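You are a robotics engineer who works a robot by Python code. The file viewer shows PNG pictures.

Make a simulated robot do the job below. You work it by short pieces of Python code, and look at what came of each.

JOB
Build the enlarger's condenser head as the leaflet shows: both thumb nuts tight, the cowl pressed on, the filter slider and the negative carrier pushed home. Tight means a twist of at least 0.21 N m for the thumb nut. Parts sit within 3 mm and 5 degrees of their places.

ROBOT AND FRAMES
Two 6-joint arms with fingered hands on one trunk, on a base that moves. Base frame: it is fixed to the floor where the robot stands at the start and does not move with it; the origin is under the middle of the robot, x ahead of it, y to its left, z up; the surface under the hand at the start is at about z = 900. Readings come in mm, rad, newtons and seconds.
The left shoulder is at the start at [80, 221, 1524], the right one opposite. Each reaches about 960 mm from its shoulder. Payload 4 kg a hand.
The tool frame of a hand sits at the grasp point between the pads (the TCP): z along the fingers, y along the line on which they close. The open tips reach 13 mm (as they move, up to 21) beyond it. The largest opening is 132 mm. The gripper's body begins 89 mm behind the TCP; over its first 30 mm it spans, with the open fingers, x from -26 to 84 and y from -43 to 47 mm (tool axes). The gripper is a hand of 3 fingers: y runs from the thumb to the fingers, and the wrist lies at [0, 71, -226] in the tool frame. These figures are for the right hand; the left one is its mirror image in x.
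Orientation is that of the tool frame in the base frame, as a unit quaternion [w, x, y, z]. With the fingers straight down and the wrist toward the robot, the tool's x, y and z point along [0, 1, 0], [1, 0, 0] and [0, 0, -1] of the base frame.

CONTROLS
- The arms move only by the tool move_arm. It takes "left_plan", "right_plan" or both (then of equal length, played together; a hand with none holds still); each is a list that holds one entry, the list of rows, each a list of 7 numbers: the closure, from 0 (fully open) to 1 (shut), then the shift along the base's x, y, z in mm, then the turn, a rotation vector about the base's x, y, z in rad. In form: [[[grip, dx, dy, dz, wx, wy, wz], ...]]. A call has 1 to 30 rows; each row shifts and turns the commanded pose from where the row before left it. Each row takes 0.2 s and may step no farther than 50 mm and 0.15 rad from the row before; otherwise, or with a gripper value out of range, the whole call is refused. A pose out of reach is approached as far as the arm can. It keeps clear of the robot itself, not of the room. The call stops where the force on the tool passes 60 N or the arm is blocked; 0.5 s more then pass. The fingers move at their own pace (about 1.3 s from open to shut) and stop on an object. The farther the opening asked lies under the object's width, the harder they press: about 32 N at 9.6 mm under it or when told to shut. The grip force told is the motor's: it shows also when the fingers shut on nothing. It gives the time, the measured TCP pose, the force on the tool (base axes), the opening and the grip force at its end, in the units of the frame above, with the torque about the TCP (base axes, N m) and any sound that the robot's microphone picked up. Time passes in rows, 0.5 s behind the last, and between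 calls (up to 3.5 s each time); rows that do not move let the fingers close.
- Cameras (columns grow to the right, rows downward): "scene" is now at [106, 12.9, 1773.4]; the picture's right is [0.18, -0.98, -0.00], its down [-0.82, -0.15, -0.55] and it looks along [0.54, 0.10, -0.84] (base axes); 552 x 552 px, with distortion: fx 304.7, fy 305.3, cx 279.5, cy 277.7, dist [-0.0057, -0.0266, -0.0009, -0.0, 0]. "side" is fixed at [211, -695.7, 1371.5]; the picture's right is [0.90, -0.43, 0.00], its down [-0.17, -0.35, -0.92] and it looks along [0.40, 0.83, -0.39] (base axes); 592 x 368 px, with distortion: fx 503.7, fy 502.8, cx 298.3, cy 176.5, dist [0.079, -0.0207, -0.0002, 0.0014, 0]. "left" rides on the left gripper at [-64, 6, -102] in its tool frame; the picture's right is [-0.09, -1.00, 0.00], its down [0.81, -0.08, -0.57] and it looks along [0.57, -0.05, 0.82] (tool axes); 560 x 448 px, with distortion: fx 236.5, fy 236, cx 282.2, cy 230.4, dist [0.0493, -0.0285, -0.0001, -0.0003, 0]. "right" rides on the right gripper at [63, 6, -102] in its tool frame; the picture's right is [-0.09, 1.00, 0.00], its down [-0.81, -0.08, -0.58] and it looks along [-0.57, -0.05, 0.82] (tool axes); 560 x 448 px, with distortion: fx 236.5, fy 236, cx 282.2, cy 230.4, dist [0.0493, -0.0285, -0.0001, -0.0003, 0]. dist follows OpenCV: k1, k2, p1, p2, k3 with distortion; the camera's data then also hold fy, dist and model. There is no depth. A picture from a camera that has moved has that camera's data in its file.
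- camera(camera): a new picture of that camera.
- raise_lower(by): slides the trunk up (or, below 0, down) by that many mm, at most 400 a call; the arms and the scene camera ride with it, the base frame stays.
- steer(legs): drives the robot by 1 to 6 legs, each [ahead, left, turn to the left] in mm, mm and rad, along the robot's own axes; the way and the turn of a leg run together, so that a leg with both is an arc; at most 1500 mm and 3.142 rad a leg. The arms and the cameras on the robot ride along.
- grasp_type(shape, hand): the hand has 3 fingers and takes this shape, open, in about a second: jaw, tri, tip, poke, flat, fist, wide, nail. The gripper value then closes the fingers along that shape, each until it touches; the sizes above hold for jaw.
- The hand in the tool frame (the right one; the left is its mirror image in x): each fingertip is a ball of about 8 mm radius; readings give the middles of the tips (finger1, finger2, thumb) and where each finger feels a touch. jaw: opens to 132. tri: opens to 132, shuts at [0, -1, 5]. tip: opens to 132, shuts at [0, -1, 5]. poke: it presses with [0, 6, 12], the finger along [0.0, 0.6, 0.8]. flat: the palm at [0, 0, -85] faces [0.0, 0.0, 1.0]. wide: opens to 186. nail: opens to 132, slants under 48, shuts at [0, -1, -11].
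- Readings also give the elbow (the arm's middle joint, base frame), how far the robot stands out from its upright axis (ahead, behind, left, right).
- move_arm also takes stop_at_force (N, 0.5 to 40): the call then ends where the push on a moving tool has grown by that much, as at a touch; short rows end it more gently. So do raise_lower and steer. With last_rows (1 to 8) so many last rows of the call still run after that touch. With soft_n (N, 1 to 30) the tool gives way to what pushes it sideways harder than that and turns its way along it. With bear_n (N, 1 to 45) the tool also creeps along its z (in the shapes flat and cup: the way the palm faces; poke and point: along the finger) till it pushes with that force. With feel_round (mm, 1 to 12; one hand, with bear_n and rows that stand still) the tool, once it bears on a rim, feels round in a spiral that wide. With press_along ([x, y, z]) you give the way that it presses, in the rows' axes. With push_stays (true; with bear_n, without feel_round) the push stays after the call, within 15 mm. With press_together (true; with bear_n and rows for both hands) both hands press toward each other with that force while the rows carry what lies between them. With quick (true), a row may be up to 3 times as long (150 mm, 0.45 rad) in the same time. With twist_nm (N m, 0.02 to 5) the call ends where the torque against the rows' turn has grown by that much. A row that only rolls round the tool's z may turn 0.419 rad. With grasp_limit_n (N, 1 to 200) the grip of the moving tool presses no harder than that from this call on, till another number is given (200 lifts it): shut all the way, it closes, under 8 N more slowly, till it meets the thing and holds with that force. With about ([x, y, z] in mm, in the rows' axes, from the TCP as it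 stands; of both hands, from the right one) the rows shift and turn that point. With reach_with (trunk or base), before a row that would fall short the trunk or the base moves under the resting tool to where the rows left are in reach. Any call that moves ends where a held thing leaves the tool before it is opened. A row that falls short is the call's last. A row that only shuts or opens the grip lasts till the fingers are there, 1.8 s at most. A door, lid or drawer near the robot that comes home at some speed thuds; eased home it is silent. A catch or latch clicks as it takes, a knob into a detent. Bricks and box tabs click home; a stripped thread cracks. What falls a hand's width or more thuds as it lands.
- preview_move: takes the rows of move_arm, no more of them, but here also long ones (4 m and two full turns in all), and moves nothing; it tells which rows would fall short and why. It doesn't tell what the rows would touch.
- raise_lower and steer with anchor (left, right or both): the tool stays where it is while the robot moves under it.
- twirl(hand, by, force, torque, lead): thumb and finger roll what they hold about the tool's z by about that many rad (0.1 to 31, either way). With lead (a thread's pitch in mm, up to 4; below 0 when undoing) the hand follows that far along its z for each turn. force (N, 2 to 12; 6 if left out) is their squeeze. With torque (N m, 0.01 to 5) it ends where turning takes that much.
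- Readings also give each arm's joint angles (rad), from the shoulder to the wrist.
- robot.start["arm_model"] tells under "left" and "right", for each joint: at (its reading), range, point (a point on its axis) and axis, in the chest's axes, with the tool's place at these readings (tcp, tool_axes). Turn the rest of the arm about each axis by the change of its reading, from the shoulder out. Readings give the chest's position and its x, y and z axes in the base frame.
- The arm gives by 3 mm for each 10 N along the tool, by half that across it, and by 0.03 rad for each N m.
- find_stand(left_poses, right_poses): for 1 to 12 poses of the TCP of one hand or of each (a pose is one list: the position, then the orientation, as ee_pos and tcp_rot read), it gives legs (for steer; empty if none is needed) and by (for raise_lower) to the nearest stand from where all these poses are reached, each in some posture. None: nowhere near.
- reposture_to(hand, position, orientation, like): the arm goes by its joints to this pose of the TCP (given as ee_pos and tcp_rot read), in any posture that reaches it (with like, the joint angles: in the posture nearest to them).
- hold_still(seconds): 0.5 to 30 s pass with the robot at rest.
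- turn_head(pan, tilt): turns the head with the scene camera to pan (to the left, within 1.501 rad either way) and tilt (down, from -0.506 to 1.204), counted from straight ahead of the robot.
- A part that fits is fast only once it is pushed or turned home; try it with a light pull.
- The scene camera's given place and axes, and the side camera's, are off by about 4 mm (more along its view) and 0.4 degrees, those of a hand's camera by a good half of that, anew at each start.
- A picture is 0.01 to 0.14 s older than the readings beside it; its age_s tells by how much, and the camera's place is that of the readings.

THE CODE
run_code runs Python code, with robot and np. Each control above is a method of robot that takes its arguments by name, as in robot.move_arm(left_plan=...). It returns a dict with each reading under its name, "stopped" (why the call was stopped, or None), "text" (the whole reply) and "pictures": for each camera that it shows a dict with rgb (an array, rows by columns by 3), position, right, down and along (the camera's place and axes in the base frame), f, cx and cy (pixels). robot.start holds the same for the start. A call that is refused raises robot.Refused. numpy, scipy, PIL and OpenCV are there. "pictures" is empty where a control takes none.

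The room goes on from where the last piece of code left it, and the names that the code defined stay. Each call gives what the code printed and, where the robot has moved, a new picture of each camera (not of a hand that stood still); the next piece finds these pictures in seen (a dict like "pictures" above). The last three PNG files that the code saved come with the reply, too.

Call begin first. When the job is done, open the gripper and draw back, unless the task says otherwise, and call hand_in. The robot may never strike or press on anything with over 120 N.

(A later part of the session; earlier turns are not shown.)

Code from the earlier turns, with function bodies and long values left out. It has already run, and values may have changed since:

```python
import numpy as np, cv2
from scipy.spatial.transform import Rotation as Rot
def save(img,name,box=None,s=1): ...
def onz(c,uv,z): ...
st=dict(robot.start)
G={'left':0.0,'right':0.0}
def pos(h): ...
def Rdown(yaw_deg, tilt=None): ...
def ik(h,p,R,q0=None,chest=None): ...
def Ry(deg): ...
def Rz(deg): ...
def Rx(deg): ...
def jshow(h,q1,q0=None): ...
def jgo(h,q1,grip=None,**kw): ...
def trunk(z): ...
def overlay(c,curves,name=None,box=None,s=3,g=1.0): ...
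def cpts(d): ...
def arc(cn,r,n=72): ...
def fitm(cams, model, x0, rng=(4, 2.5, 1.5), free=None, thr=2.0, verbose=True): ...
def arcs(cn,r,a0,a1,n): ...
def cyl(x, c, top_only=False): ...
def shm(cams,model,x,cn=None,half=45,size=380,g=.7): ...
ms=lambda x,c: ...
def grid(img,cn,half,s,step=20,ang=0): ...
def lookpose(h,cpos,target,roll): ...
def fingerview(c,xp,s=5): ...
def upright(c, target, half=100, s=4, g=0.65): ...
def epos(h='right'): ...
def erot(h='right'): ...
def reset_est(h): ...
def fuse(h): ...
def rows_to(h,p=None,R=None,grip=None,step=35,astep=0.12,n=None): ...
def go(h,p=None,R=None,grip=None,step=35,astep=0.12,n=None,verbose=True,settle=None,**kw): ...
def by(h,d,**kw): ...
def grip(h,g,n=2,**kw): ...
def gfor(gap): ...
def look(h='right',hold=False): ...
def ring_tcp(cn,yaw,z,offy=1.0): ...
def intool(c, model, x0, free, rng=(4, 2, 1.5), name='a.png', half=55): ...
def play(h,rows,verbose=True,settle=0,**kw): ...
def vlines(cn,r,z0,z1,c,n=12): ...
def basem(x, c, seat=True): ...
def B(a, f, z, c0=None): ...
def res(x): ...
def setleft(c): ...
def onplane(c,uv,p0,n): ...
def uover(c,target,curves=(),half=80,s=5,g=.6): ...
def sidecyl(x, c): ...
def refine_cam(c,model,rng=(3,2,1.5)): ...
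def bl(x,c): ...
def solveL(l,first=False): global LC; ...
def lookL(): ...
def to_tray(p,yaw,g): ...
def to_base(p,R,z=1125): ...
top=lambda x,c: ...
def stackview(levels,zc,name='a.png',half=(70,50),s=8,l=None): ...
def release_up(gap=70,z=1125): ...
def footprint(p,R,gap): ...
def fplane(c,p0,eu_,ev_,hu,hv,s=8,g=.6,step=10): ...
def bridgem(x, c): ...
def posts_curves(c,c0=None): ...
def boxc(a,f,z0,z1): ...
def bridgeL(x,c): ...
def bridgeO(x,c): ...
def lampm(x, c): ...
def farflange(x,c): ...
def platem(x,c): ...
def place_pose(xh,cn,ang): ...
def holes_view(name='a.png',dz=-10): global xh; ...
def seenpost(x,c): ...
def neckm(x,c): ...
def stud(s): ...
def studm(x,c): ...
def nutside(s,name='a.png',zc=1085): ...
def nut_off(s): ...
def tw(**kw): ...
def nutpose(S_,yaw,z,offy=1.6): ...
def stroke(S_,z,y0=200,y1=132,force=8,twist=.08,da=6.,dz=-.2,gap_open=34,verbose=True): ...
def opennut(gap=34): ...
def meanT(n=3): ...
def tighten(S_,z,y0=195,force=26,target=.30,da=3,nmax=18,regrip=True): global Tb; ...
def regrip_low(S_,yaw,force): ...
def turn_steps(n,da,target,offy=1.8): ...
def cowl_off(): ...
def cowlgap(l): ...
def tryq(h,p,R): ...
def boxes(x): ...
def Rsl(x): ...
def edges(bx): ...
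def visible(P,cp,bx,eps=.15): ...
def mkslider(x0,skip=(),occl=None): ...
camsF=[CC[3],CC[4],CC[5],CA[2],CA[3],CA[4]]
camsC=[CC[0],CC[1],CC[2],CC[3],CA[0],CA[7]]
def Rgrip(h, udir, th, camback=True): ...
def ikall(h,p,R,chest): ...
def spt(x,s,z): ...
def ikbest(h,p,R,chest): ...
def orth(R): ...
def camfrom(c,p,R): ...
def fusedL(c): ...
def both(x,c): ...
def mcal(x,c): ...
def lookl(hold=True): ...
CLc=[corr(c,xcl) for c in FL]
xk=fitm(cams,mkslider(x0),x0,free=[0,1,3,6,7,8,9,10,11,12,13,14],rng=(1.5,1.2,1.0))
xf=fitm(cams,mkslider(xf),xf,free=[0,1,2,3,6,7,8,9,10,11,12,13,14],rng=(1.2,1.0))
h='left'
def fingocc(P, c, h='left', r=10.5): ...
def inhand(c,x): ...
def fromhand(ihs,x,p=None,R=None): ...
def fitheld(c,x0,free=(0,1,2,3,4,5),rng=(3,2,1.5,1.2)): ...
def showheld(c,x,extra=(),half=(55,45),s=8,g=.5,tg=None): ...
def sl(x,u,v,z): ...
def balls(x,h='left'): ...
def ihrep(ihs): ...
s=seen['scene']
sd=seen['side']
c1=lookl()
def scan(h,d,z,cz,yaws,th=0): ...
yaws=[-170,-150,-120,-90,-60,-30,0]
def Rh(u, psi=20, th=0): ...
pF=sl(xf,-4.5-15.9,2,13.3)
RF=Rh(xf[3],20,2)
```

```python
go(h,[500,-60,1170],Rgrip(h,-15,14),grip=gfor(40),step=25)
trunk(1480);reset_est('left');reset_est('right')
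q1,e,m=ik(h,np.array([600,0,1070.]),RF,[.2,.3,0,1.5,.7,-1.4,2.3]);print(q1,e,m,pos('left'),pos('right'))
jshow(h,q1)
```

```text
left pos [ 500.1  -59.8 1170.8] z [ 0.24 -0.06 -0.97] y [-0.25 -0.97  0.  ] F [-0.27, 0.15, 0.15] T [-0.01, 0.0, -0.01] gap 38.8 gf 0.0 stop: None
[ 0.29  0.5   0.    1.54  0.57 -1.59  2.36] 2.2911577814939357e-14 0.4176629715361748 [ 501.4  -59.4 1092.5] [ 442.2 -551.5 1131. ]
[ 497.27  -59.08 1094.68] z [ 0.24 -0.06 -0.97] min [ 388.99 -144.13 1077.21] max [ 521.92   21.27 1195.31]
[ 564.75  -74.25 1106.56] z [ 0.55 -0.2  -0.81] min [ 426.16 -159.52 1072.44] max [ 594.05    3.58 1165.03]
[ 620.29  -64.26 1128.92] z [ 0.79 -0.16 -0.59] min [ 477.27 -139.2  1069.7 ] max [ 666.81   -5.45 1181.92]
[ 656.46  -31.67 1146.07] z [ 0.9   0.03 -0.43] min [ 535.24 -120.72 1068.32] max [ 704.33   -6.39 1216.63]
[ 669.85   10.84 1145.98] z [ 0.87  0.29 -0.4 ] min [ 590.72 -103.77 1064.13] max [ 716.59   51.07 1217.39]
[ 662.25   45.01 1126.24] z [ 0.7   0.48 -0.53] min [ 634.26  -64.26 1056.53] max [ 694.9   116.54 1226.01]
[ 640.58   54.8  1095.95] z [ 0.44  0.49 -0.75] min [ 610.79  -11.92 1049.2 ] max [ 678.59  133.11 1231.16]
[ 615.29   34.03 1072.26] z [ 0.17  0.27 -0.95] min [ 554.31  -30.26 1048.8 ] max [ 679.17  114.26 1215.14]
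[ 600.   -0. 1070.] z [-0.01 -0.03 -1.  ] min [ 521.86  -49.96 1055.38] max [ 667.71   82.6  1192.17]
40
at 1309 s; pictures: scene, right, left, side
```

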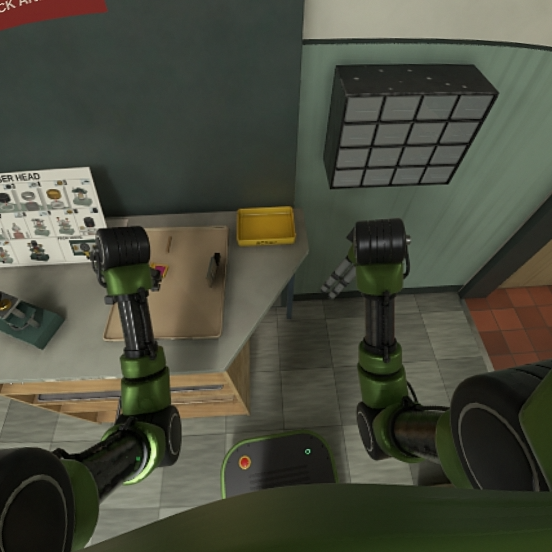

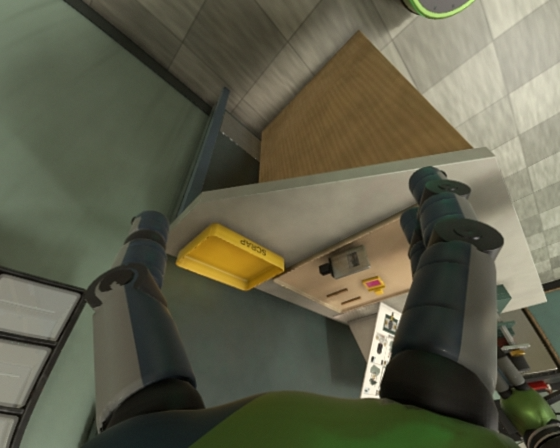

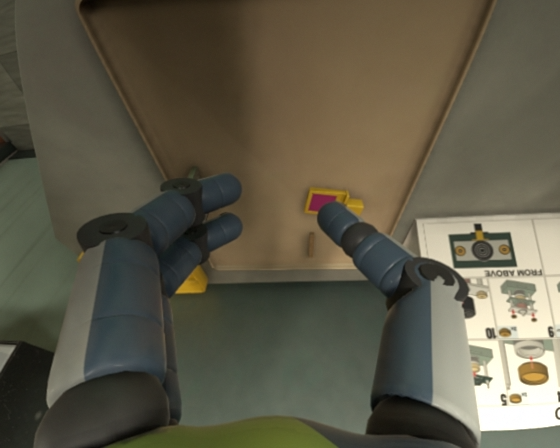

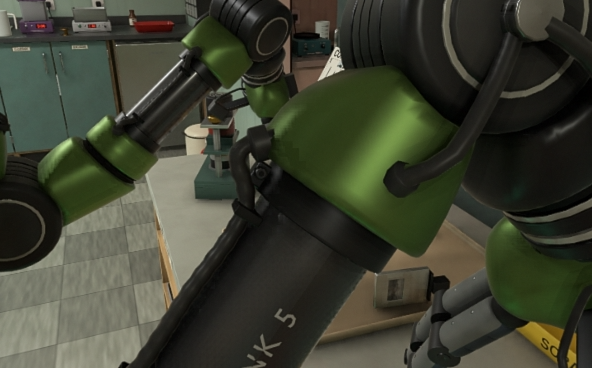

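```python
jgo(h,q1,settle=2)
go(h,pF+[0,0,60],RF,grip=gfor(28),step=20)
go(h,pF+[0,0,16],RF,step=8)
c=lookl()
x=fitheld(c,xf,free=(0,1,3),rng=(3,2,1.5,1.2))
def ballsS(x):
    Q=balls(x);Q[:,0]=-Q[:,0]-x[9];return Q
print(ballsS(x))
save(showheld(c,x,half=(55,45),s=8,g=.7,tg=spt(x,0,8)),'c1.png')
```

```text
left pos [ 603.5    0.3 1067.8] z [-0.01 -0.03 -1.  ] y [-0.81  0.58 -0.01] F [0.15, -0.09, 0.06] T [-0.01, 0.02, 0.0] gap 39.3 gf 0.1 stop: None
left pos [674.8  16.5 981.9] z [-0.01 -0.03 -1.  ] y [-0.81  0.59 -0.01] F [0.34, -0.05, -0.55] T [-0.02, 0.02, -0.02] gap 29.0 gf 0.0 stop: None
left pos [678.7  16.7 937.2] z [-0.01 -0.04 -1.  ] y [-0.81  0.59 -0.01] F [0.73, 0.35, -0.24] T [0.02, 0.02, -0.03] gap 29.0 gf 0.1 stop: None
fit [670.99  -1.42 908.57 253.17   0.     0.    51.77  46.34   6.96   4.53  46.85  13.38  25.47  19.76  16.35] rms 0.26
[[ 33.3  -15.45  23.71]
 [ 10.62 -23.27  24.63]
 [  7.54  22.57  25.12]]
at 1323 s; pictures: scene, left, side, c1.png
```

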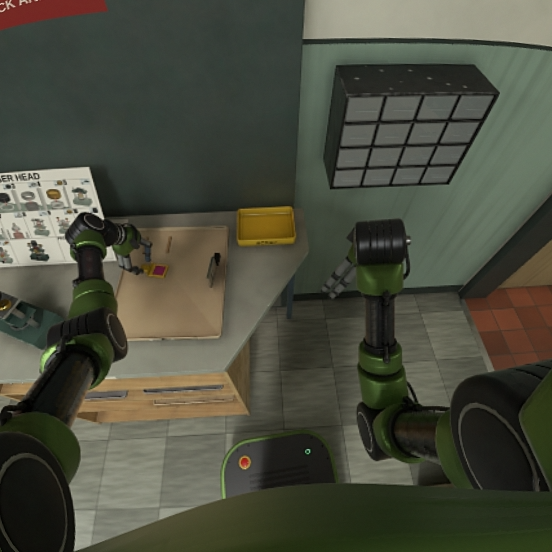

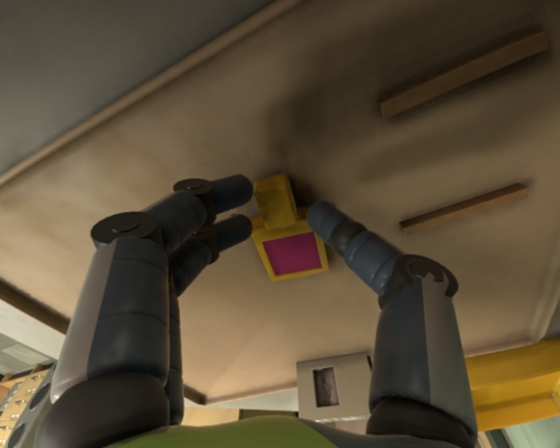

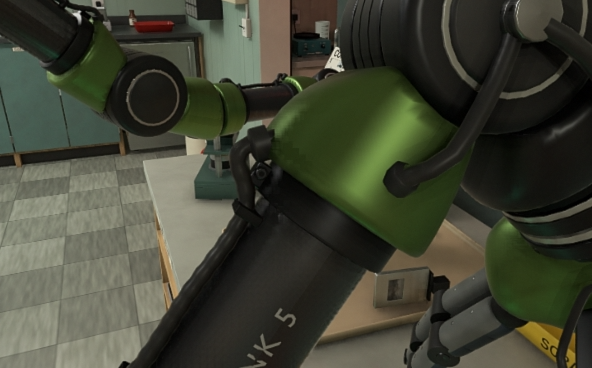

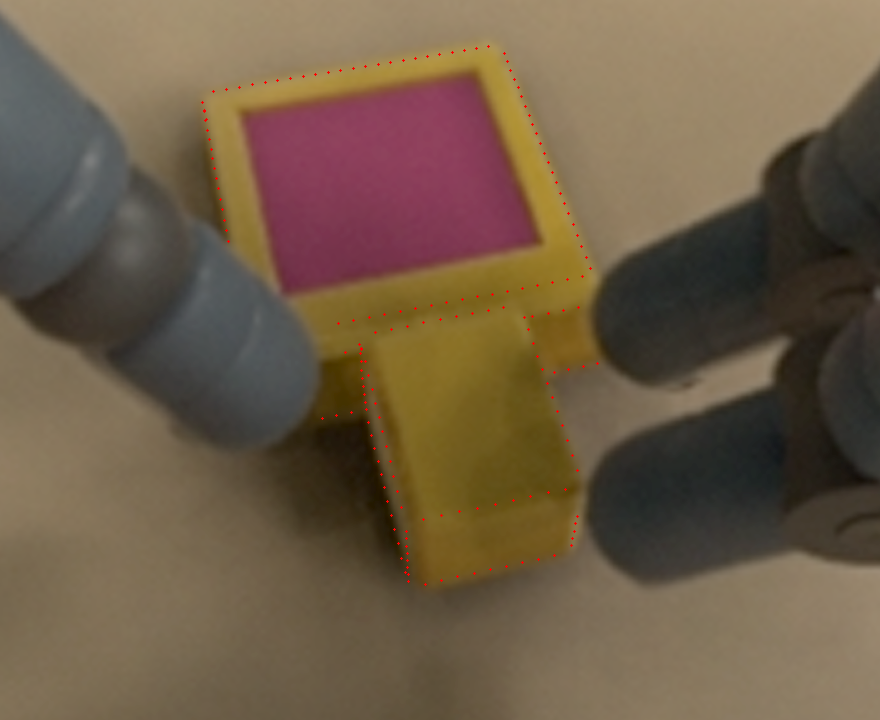

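```python
Rs=Rsl(xf)
by(h,Rs@np.array([-1.3,0.2,0]))
r=by(h,[0,0,-17.5],step=1.5,stop_at_force=1.8)
print(r.get('left_touch'),ballsS(x))
c=lookl();x=fitheld(c,x,free=(0,1,3),rng=(3,2,1.5,1.2));print(ballsS(x));im0=showheld(c,x,half=(55,45),s=8,g=.7,tg=spt(x,0,8))
by(h,[0,0,.6])
grip(h,gfor(22),n=3)
r=grip(h,1.0,n=6,grasp_limit_n=14)
print(st['left_fingertips'],r.get('left_touch'))
c=lookl();x=fitheld(c,x,free=(0,1,3),rng=(4,3,2,1.5,1.2));print(ballsS(x))
save(np.hstack([im0,showheld(c,x,half=(55,45),s=8,g=.7,tg=spt(x,0,8))]),'c1.png')
```

```text
left pos [679.2  17.5 936.3] z [-0.01 -0.04 -1.  ] y [-0.81  0.59 -0.01] F [0.2, 0.14, -0.22] T [-0.01, -0.01, -0.01] gap 29.0 gf 0.0 stop: None
left pos [679.8  18.8 920.8] z [-0.01 -0.03 -1.  ] y [-0.81  0.59 -0.01] F [-0.1, 0.5, 2.0] T [0.03, 0.01, 0.02] gap 28.3 gf 0.0 stop: stopped in row 12 (left hand): the force on the tool changed by as much as was asked; the commanded pose now lies on the row's line, as far along as the tool got
[[-15.6, 22.3, 15.3], None, None] [[ 35.72 -14.49   6.91]
 [ 13.03 -22.28   7.83]
 [ 10.03  23.57   8.24]]
fit [671.36  -0.34 908.57 253.29   0.     0.    51.77  46.34   6.96   4.53  46.85  13.38  25.47  19.76  16.35] rms 0.24
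[[ 34.61 -14.45   6.91]
 [ 11.94 -22.29   7.83]
 [  8.84  23.56   8.24]]
left pos [679.3  18.9 920.9] z [-0.01 -0.03 -1.  ] y [-0.81  0.59 -0.01] F [0.31, 0.5, 0.89] T [-0.01, 0.0, -0.03] gap 28.2 gf 0.0 stop: None
left pos [679.3  19.3 921.2] z [-0.01 -0.04 -1.  ] y [-0.81  0.59 -0.01] F [-0.16, 0.09, 0.44] T [0.01, -0.06, 0.02] gap 17.3 gf 1.1 stop: None
left pos [679.4  19.3 921.2] z [-0.01 -0.04 -1.  ] y [-0.81  0.59 -0.01] F [0.05, -0.08, 0.32] T [0.0, -0.01, -0.01] gap 15.9 gf 13.8 stop: None
[[-12.5, 10.6, 2.3], [12.0, 16.3, 5.1], [-0.2, -13.4, 2.1]] [[-6.4, 7.5, 4.3], [10.6, 11.4, 4.9], [1.6, -7.3, 3.5]]
fit [671.2   -1.3  908.57 255.62   0.     0.    51.77  46.34   6.96   4.53  46.85  13.38  25.47  19.76  16.35] rms 0.26
[[ 32.69  -2.34   9.75]
 [ 11.93 -16.67   7.77]
 [ 12.44  15.45  10.63]]
at 1331 s; pictures: scene, left, side, c1.png
```

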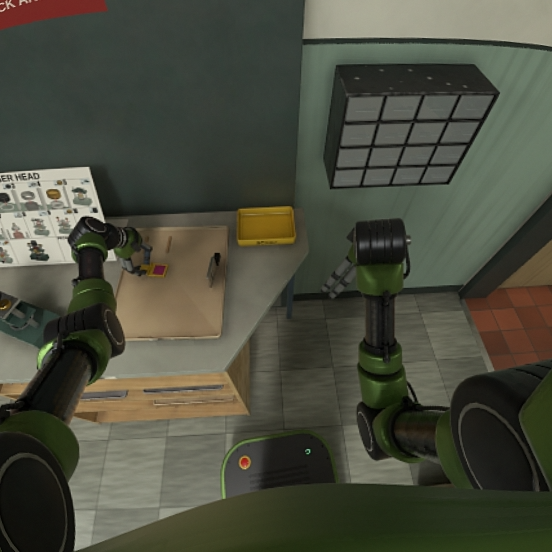

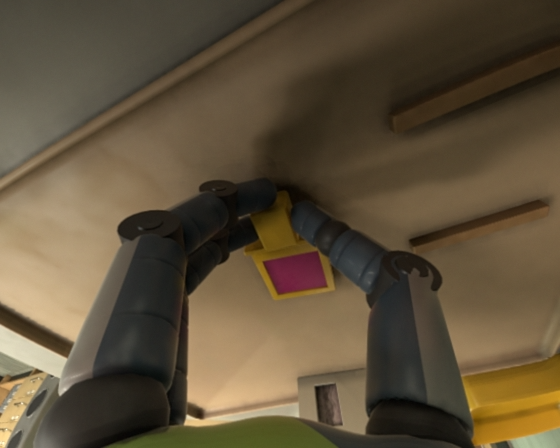

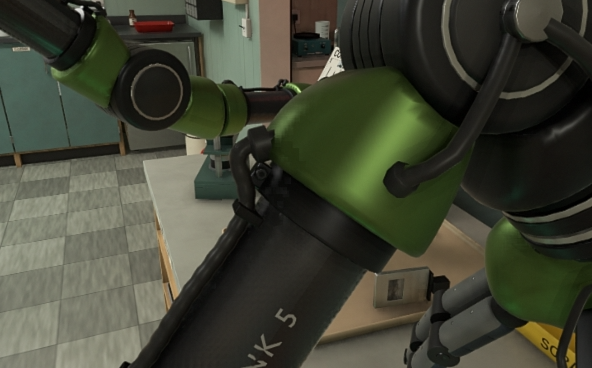

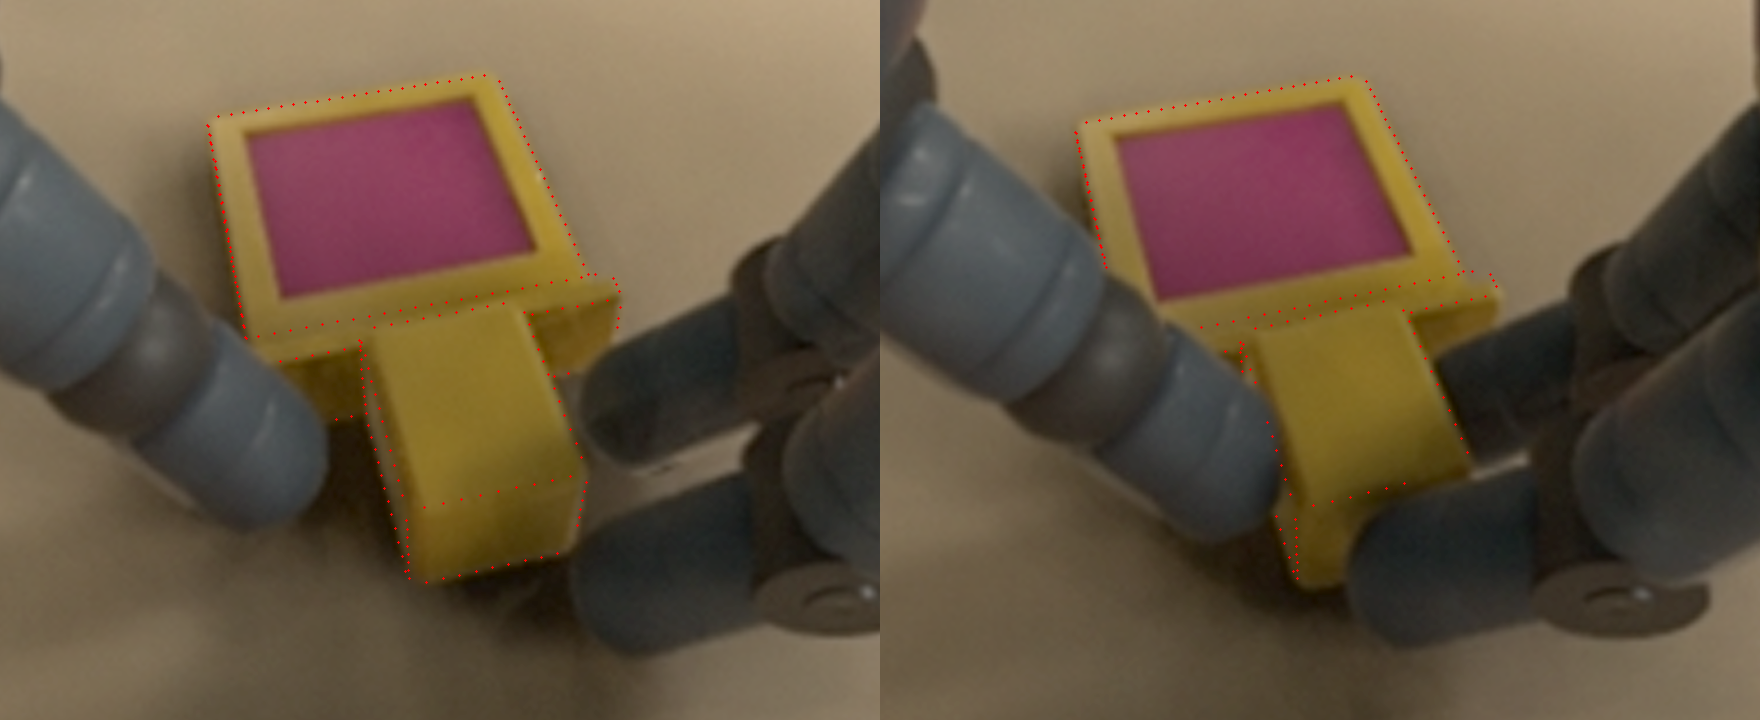

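```python
ihs=inhand(c,x);ihrep(ihs)
def held(g=.7,name=None,rng=(3,2,1.5,1.2)):
    global x,ihs,c
    c=lookl();x=fitheld(c,fromhand(ihs,x),rng=rng);ihs=inhand(c,x);ihrep(ihs)
    print('  gap',st['left_finger_gap'],st['left_touch'],st['left_ft_force'])
    im=showheld(c,x,half=(55,45),s=5.5,g=g,tg=spt(x,-10,8))
    if name: save(im,name)
    return im
by(h,[0,0,15],step=3)
ims=[held()]
g=G[h]
rows=[]
for k in range(3): rows+=[[g,0,0,16,0,0,0],[g,0,0,-16,0,0,0],[g,-16,0,0,0,0,0],[g,16,0,0,0,0,0],[g,0,-16,0,0,0,0],[g,0,16,0,0,0,0]]
play(h,rows,settle=2)
ims.append(held())
rows=[[g,0,0,10,0,0,0]]
for k in range(2): rows+=[[g,0,0,0,0,0,-.12]]*2+[[g,0,0,0,0,0,.12]]*2+[[g,0,0,0,0,-.1,0]]*2+[[g,0,0,0,0,.1,0]]*2+[[g,0,0,0,.08,0,0]]*2+[[g,0,0,0,-.08,0,0]]*2
play(h,rows+[[g,0,0,-10,0,0,0]],settle=2)
ims.append(held())
save(np.hstack(ims),'c1.png')
```

```text
in hand [ 20.88   5.18 -13.4 ] [21.62  2.1   0.21]
left pos [679.2  17.5 937.7] z [-0.01 -0.04 -1.  ] y [-0.81  0.59 -0.01] F [-0.51, -0.01, -0.44] T [0.01, -0.01, 0.0] gap 15.2 gf 14.6 stop: None
fit [ 671.32   -1.8   923.29 -104.71    2.53    1.69   51.77   46.34    6.96    4.53   46.85   13.38   25.47   19.76   16.35] rms 0.24
in hand [ 20.83   5.38 -14.08] [21.31  4.65  1.89]
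  gap 15.4 [[-6.6, 8.8, 3.1], [10.3, 11.3, 5.2], [2.4, -6.4, 3.2]] [0.1, -0.6, -0.2]
left pos [680.1  19.5 936.2] z [-0.01 -0.04 -1.  ] y [-0.81  0.59 -0.01] F [-0.25, 0.32, -0.69] T [-0.01, -0.01, 0.0] gap 15.5 gf 14.0 stop: None
fit [ 671.43   -1.36  923.26 -104.51    1.43    1.78   51.77   46.34    6.96    4.53   46.85   13.38   25.47   19.76   16.35] rms 0.25
in hand [ 20.64   5.19 -14.03] [21.5   3.57  1.99]
  gap 14.6 [[-5.4, 7.6, 5.6], [10.4, 11.2, 4.8], [1.8, -8.2, 2.7]] [0.4, -0.3, -0.2]
left pos [679.   17.  937.4] z [-0.01 -0.04 -1.  ] y [-0.81  0.59 -0.01] F [0.52, -0.36, -0.45] T [0.0, 0.01, -0.02] gap 15.1 gf 14.3 stop: None
fit [ 671.22   -2.42  923.59 -104.48    1.24    0.72   51.77   46.34    6.96    4.53   46.85   13.38   25.47   19.76   16.35] rms 0.27
in hand [ 21.25   5.54 -13.91] [21.6   3.38  0.94]
  gap 15.1 [[-6.1, 8.0, 5.1], [10.5, 10.9, 4.7], [2.2, -8.3, 3.5]] [0.9, -0.4, 0.2]
at 1344 s; pictures: scene, left, side, c1.png
```

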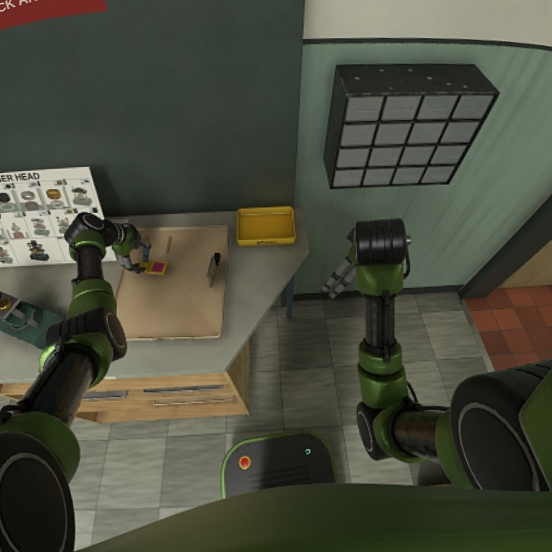

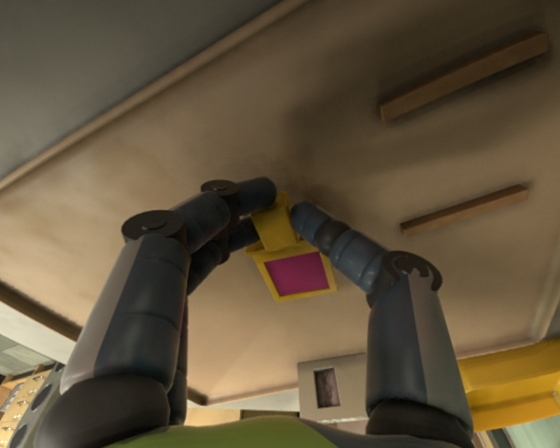

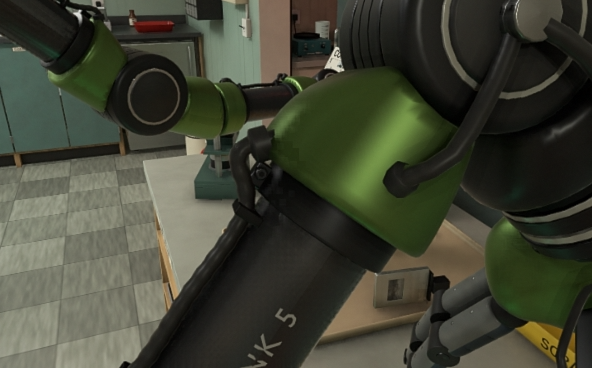

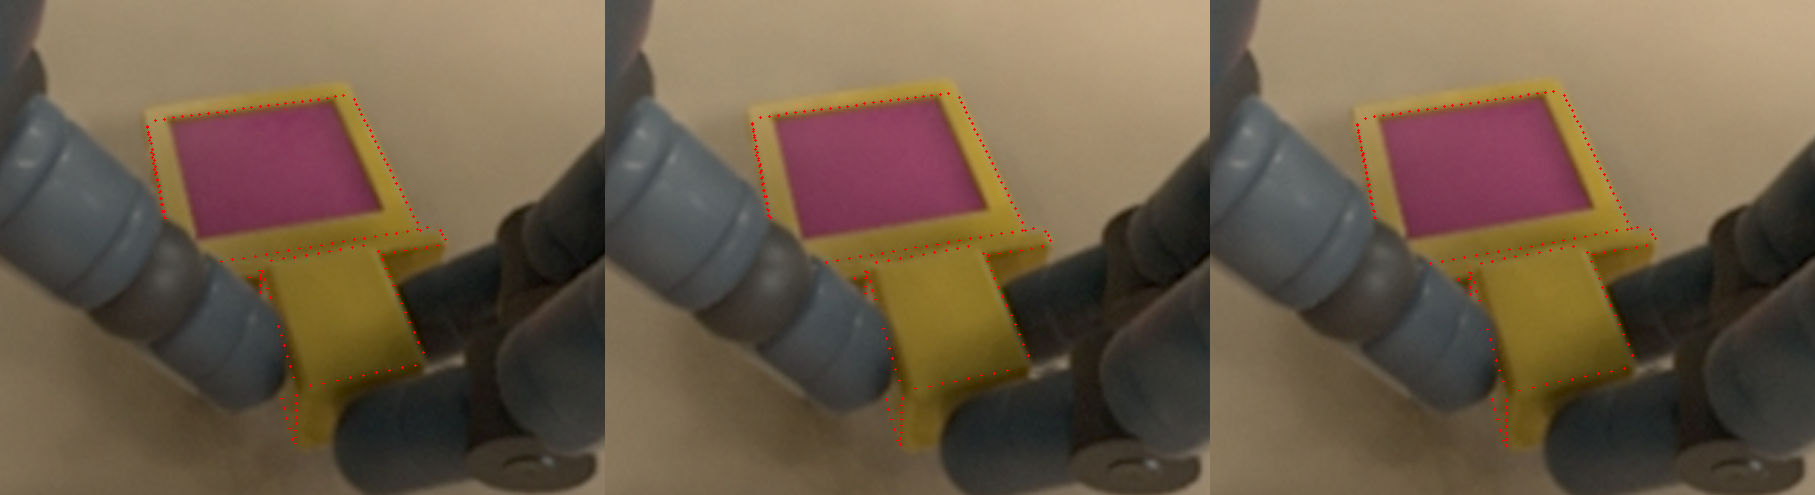

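```python
# add the windows to the slider models
WIN={'f':(10.7,46.7,18.,0.),'k':(38.,62.,18.,0.)}
def winm(x,w):
    R=Rsl(x);T=np.array(x[:3]);k=[(w[0],-w[2]),(w[1],-w[2]),(w[1],w[2]),(w[0],w[2])]
    return [T+np.linspace([*k[i],x[8]+w[3]],[*k[i-1],x[8]+w[3]],16)[1:-1]@R.T for i in range(4)]
wf=fitm(camsF+[CLc[i] for i in(1,2,3)],lambda w,c:winm(xf,w),WIN['f'],rng=(2,1.5,1.2))
wk=fitm(camsC+[CLc[i] for i in(0,3,4,5)],lambda w,c:winm(xk,w),WIN['k'],rng=(3,2,1.5,1.2))
WIN={'f':wf,'k':wk}
_mk0=mkslider if '_mk0' not in globals() else _mk0
def mkslider(x0,skip=(),occl=None):
    m0=_mk0(x0,skip,occl);w=WIN['f' if x0[6]<60 else 'k'];cache={}
    def model(x,c):
        key=tuple(np.round(c['position'],2));W=winm(x,w)
        if key not in cache:
            R=Rsl(x);T=np.array(x[:3]);cp=R.T@(c['position']-T)
            cache[key]=[visible((P-T)@R+[0,0,.3-w[3]],cp,boxes(x))&(np.ones(len(P),bool) if occl is None else ~occl(P,c)) for P in W]
        return m0(x,c)+[P[v] for P,v in zip(W,cache[key]) if v.sum()>=3]
    return model
x[4]=-2;ihs=inhand(c,x)
held(name='c1.png')
def handfor(ihs,p,u,pitch=0,roll=0):
    Rs_=Rz(u)@Ry(pitch)@Rx(roll);R=Rs_@ihs[1].T;return np.array(p,float)-R@ihs[0],R
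p,R=handfor(ihs,[635,20,908.4+10],288);print(p,tryq(h,p,R))
```

```text
fit [10.93 46.56 17.98  0.37] rms 0.35
fit [38.51 62.28 18.    0.17] rms 0.33
fit [ 670.99   -3.85  923.72 -103.95   -1.88    1.65   51.77   46.34    6.96    4.53   46.85   13.38   25.47   19.76   16.35] rms 0.24
in hand [ 22.55   6.2  -13.83] [22.12  0.26  1.88]
  gap 15.1 [[-6.1, 8.1, 5.1], [9.1, 11.1, 4.7], [1.3, -8.3, 2.8]] [0.6, -0.3, -0.3]
[630.84  43.13 932.03] (array([ 0.29,  0.5 ,  0.  ,  1.15,  0.28, -1.03,  2.71]), np.float64(0.0), np.float64(0.29))
at 1345 s; pictures: scene, side, c1.png
```

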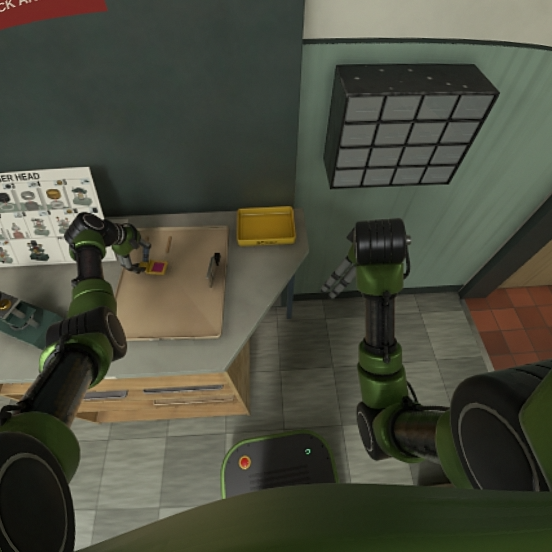

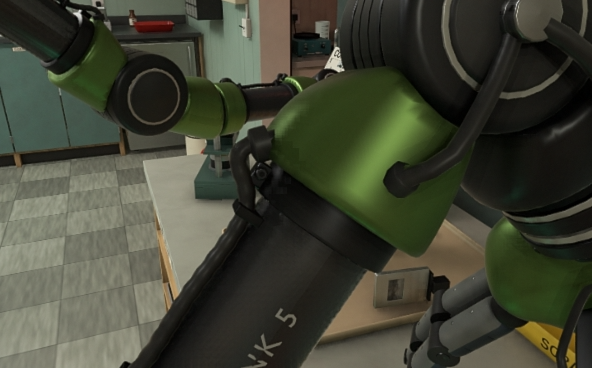

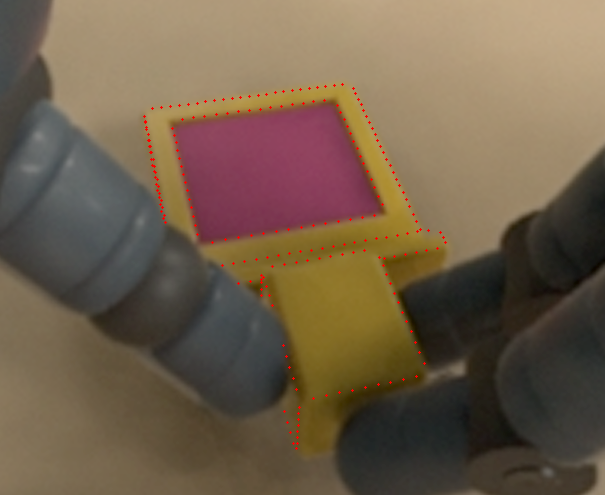

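```python
go(h,p,R,step=10,astep=.06)
ims=[held()]
r=by(h,[0,0,-12],step=1.5,stop_at_force=2)
print(fromhand(ihs,x)[:6])
if pos(h)[2]<924:
    grip(h,gfor(24),n=3);grip(h,gfor(30),n=3)
    by(h,[0,0,35],step=4,stop_at_force=3)
    x0=fromhand(ihs,x);x0[2]=908.5;x0[4:6]=0
    c=lookl();xf=fitheld(c,x0,free=(0,1,3),rng=(4,3,2,1.5,1.2))
    ims.append(showheld(c,xf,half=(55,45),s=5.5,g=.7,tg=spt(xf,-10,8)))
save(np.hstack(ims),'c1.png')
```

```text
left pos [631.3  43.4 932. ] z [-0.02 -0.01 -1.  ] y [-1.    0.08  0.02] F [-0.16, 0.26, -0.12] T [0.02, 0.03, 0.0] gap 14.8 gf 14.1 stop: None
fit [634.91  21.23 917.43 -72.15  -0.19  -1.48  51.77  46.34   6.96   4.53  46.85  13.38  25.47  19.76  16.35] rms 0.25
in hand [ 21.4    5.95 -14.76] [22.09  0.02  0.24]
  gap 14.6 [[-5.4, 7.7, 4.8], [10.2, 10.7, 4.1], [1.9, -8.1, 2.9]] [-0.8, 0.3, 0.2]
left pos [631.2  41.5 922.3] z [-0.02 -0.01 -1.  ] y [-1.    0.08  0.02] F [0.7, -0.9, 1.4] T [0.03, -0.01, 0.01] gap 15.0 gf 14.1 stop: None
[634.95  20.84 905.94 -72.24  -0.15  -1.36]
left pos [631.1  41.6 921.9] z [-0.02 -0.01 -1.  ] y [-1.    0.08  0.02] F [-0.15, 0.05, 0.72] T [0.03, -0.02, 0.01] gap 23.8 gf 0.1 stop: None
left pos [631.2  41.6 921.9] z [-0.02 -0.01 -1.  ] y [-1.    0.08  0.02] F [-0.29, 0.01, 0.0] T [0.0, -0.03, 0.0] gap 30.0 gf 0.1 stop: None
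left pos [628.2  41.5 955.4] z [-0.02 -0.01 -1.  ] y [-1.    0.08  0.02] F [0.3, 0.5, 0.1] T [0.0, 0.04, -0.02] gap 30.1 gf 0.0 stop: None
fit [634.06  19.93 908.5  -72.74   0.     0.    51.77  46.34   6.96   4.53  46.85  13.38  25.47  19.76  16.35] rms 0.27
at 1355 s; pictures: scene, left, side, c1.png
```

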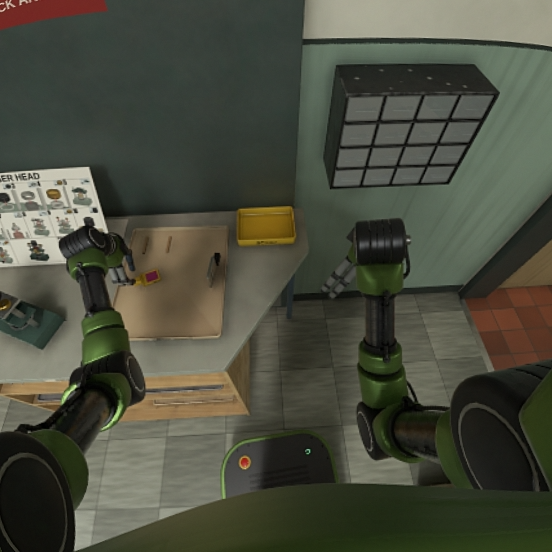

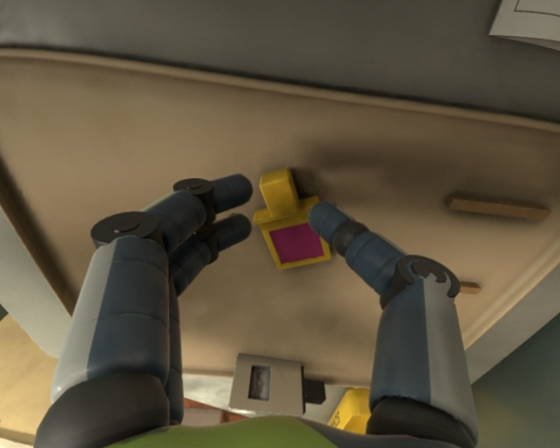

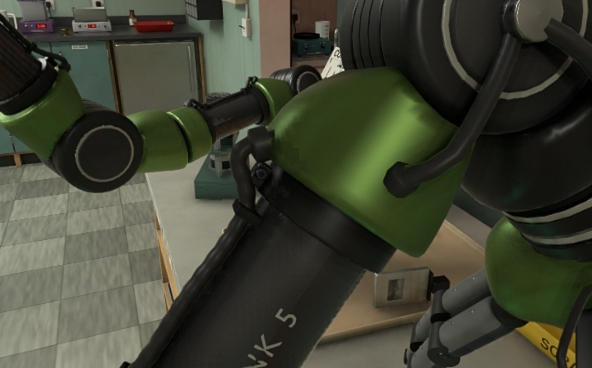

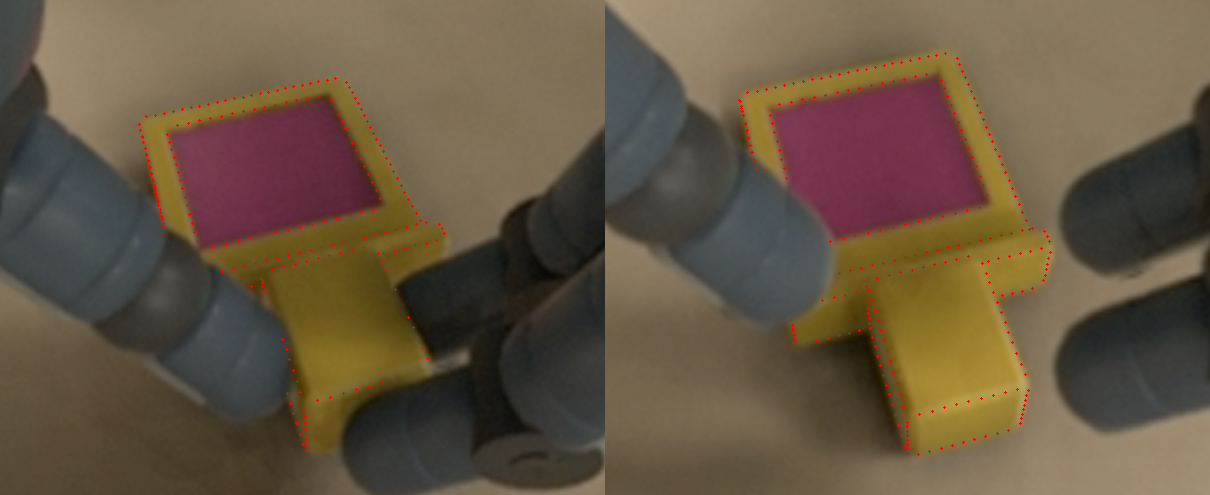

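```python
plans=[([625,-110,1010],Rdown(165)),([615,-170,1030],Rdown(120)),([610,-197,1020],Rdown(82))]
q=np.array(st['left_joint angles'])
for p,R in plans:
    q,e,m=ik(h,np.array(p,float),R,q);print(q,round(e,4),round(m,2))
    assert e<1e-3 and m>.05
by(h,[0,0,40],step=20,verbose=False)
CS=[]
for p,R in plans:
    go(h,p,R,grip=gfor(90),step=20,astep=.1)
    c=lookl();c['tips']=st['left_fingertips'];CS.append(c)
u0=170
R0=np.array([[np.cos(np.radians(u0)),np.sin(np.radians(u0)),0],[0,0,-1],[np.cos(np.radians(u0+90)),np.sin(np.radians(u0+90)),0]]).T
x0=xk.copy();x0[:3]=[662,-203,908.2+29];x0[3:6]=Rot.from_matrix(R0).as_euler('ZYX',degrees=True);print(x0[:6])
save(np.hstack([showheld(c,x0,half=(75,60),s=4,g=.55,tg=sl(x0,25,0,3)) for c in CS]),'c1.png')
```

```text
[ 0.03  0.42  0.    1.5   0.2  -1.25  2.84] 0.0 0.16
[-0.01  0.49  0.    1.44  0.59 -1.54  2.19] 0.0 0.46
[-0.04  0.6   0.    1.22  0.72 -1.84  1.65] 0.0 0.17
left pos [ 624.1 -107.1 1009.6] z [-0.01 -0.   -1.  ] y [-0.97  0.25  0.01] F [-0.15, 0.16, 0.12] T [-0.03, 0.01, 0.01] gap 90.4 gf 0.1 stop: None
left pos [ 615.  -170.7 1030.1] z [-0.  0. -1.] y [-0.5   0.87  0.  ] F [-0.52, -0.01, -0.02] T [-0.01, 0.02, 0.02] gap 90.4 gf 0.0 stop: None
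left pos [ 610.5 -197.5 1020.2] z [-0.  0. -1.] y [0.14 0.99 0.  ] F [-0.45, 0.2, -0.2] T [-0.04, 0.0, 0.0] gap 90.4 gf 0.0 stop: None
[ 662.  -203.   937.2  170.     0.   -90. ]
at 1364 s; pictures: scene, left, side, c1.png
```

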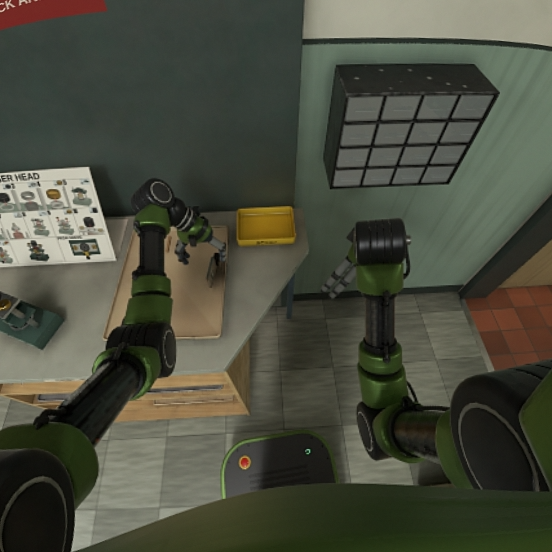

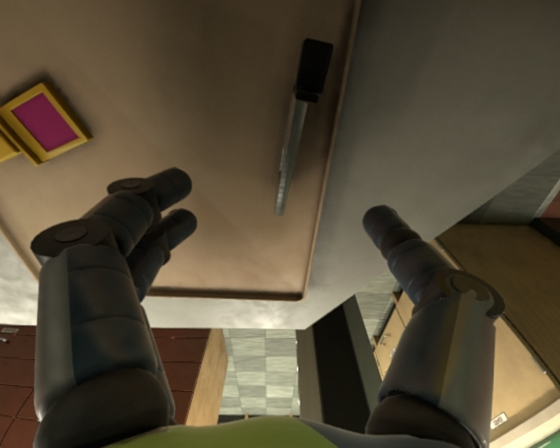

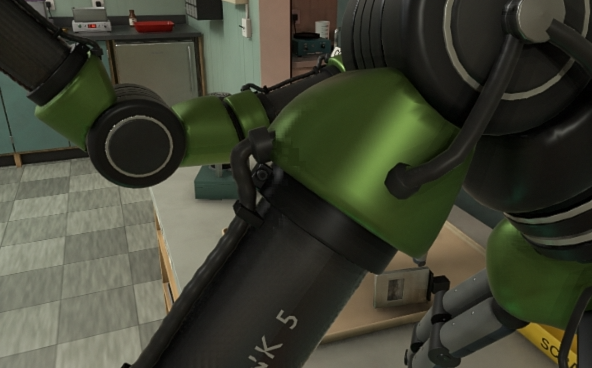

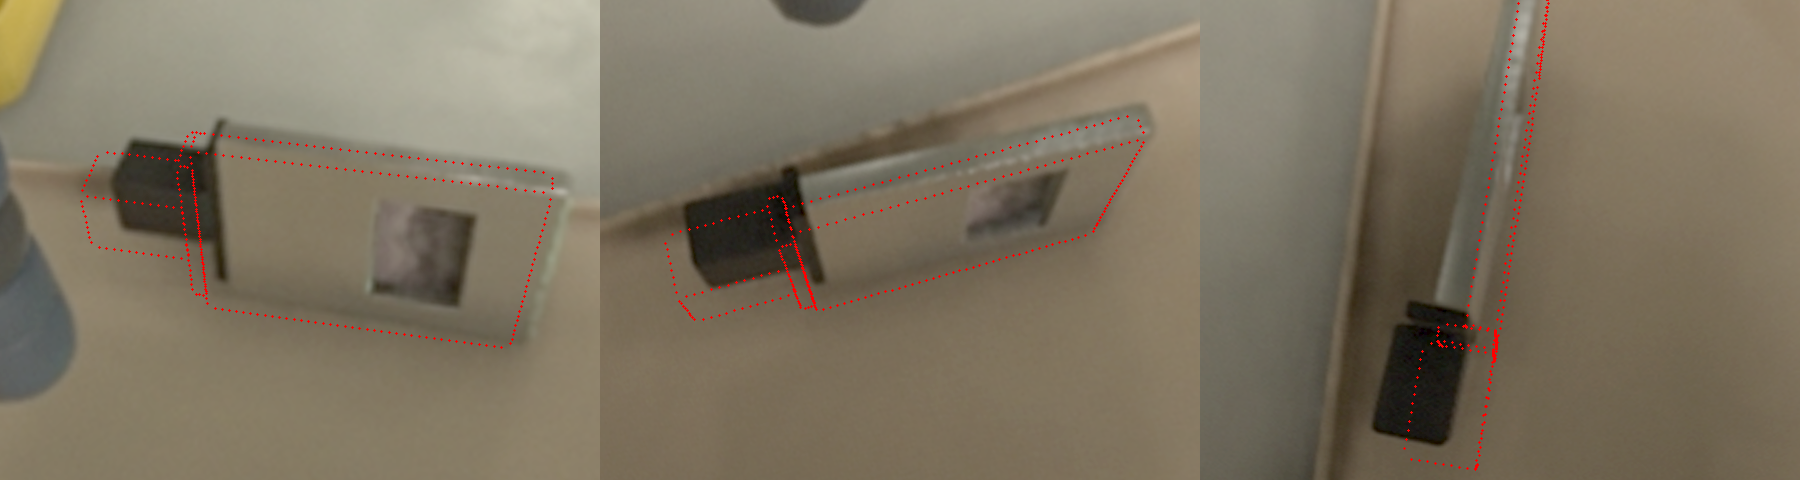

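```python
x0[:4]=[656,-207.5,937.2,168]
xs=x0
for k in range(2): xs=fitm(CS,mkslider(xs,occl=fingocc),xs,free=[0,1,3,5],rng=(5,3,2,1.5,1.2) if k==0 else (2,1.5,1.2))
save(np.hstack([showheld(c,xs,half=(75,60),s=4,g=.55,tg=sl(xs,25,0,3)) for c in CS]),'c1.png')
pg=sl(xs,24,-29+20,3.15);Rg=Rdown(xs[3]-90);print(pg,tryq(h,pg,Rg),tryq(h,pg+[0,0,45],Rg))
pd=np.array([545,-45,pg[2]]);print(tryq(h,pd,Rdown(178)),tryq(h,pd+[-60,0,-25],Rdown(178)))
```

```text
fit [ 656.71 -208.9   937.2   166.84    0.    -90.07   81.58   57.86    6.29    3.71   47.44   12.1    25.92   19.04   16.32] rms 0.35
fit [ 656.67 -208.9   937.2   166.79    0.    -90.07   81.58   57.86    6.29    3.71   47.44   12.1    25.92   19.04   16.32] rms 0.36
[ 632.58 -206.5   946.2 ] (array([-0.05,  0.71,  0.  ,  0.82,  0.69, -1.66,  1.4 ]), np.float64(0.0), np.float64(0.34)) (array([-0.05,  0.7 ,  0.  ,  0.98,  0.7 , -1.77,  1.49]), np.float64(0.0), np.float64(0.23))
(array([ 0.15,  0.18,  0.  ,  1.65,  0.14, -1.15,  2.94]), np.float64(0.0), np.float64(0.07)) (array([ 0.17,  0.01,  0.  ,  1.78,  0.16, -1.11,  2.9 ]), np.float64(0.0), np.float64(0.1))
at 1364 s; pictures: c1.png
```

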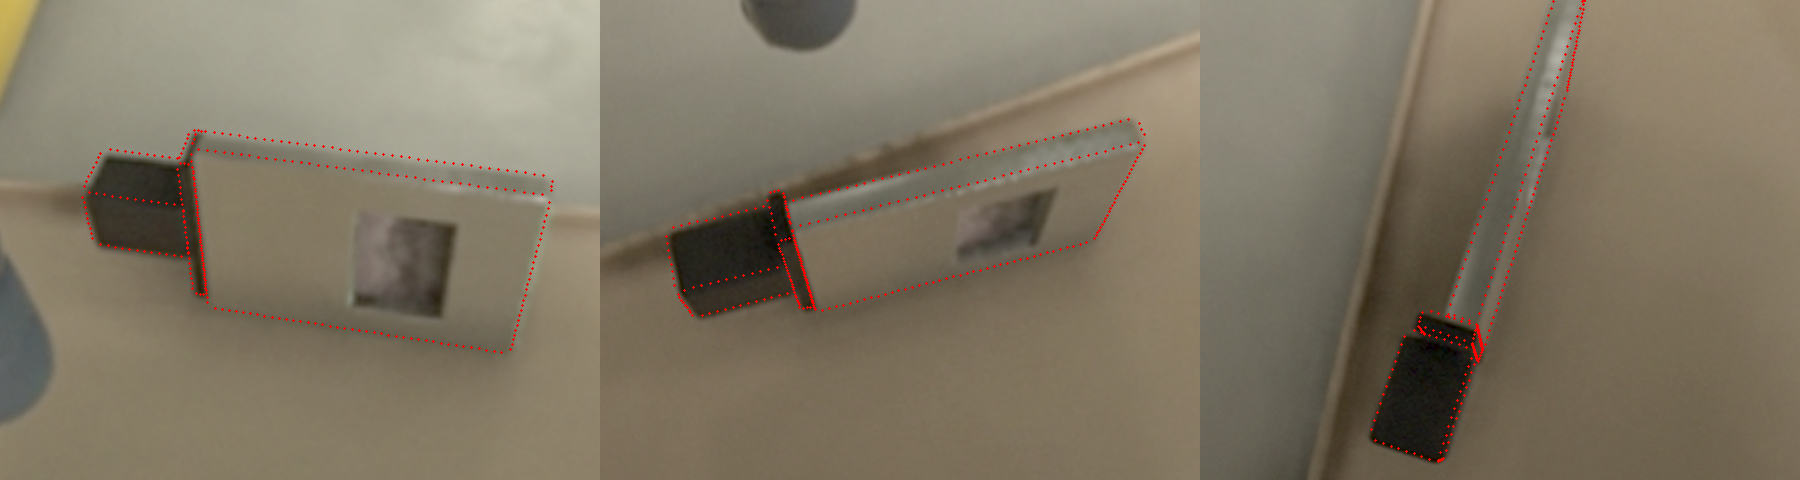

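```python
pg=sl(xs,22,0,3.15);pg[2]=908.2+44+4.7;Rg=Rdown(xs[3]-90)
go(h,pg+[0,0,45],Rg,grip=gfor(36),step=15)
go(h,pg+[0,0,30],Rg,step=8)
c=lookl();x=fitm([c],mkslider(xs,occl=fingocc),xs,free=[0,1],rng=(3,2,1.5,1.2));print(balls(x))
b=balls(x);off=(b[:2,2].mean()+b[2,2])/2-3.15;print('off',off)
r=by(h,Rsl(x)[:,2]*(-off)+[0,0,-30],step=4,stop_at_force=2)
c=lookl();x=fitm([c],mkslider(xs,occl=fingocc),x,free=[0,1],rng=(3,2,1.5,1.2));print(balls(x))
save(overlay(c,[(np.vstack(mkslider(x,occl=fingocc)(x,c)),'red')],box=(160,20,400,320),s=3,g=.55),'c1.png')
```

```text
left pos [ 633.9 -208.3 1002. ] z [ 0. -0. -1.] y [0.23 0.97 0.  ] F [0.32, -0.09, 0.03] T [0.01, 0.0, 0.02] gap 35.1 gf 0.0 stop: None
left pos [ 634.7 -206.4  986.3] z [ 0. -0. -1.] y [0.23 0.97 0.  ] F [0.24, -0.02, -0.33] T [0.01, 0.0, 0.0] gap 35.3 gf 0.0 stop: None
fit [ 657.27 -209.53  937.2   166.79    0.    -90.07   81.58   57.86    6.29    3.71   47.44   12.1    25.92   19.04   16.32] rms 0.4
[[ 10.73 -44.42 -22.93]
 [ 35.13 -43.51 -23.52]
 [ 23.   -45.28  29.18]]
off -0.17368757357350395
left pos [ 635.2 -206.7  955.4] z [ 0. -0. -1.] y [0.23 0.97 0.  ] F [-0.3, 0.2, 0.1] T [0.01, 0.01, -0.01] gap 35.3 gf 0.0 stop: None
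fit [ 657.08 -209.69  937.2   166.79    0.    -90.07   81.58   57.86    6.29    3.71   47.44   12.1    25.92   19.04   16.32] rms 0.39
[[ 10.44 -14.08 -23.03]
 [ 34.84 -13.16 -23.61]
 [ 22.69 -14.93  29.08]]
at 1370 s; pictures: scene, left, side, c1.png
```

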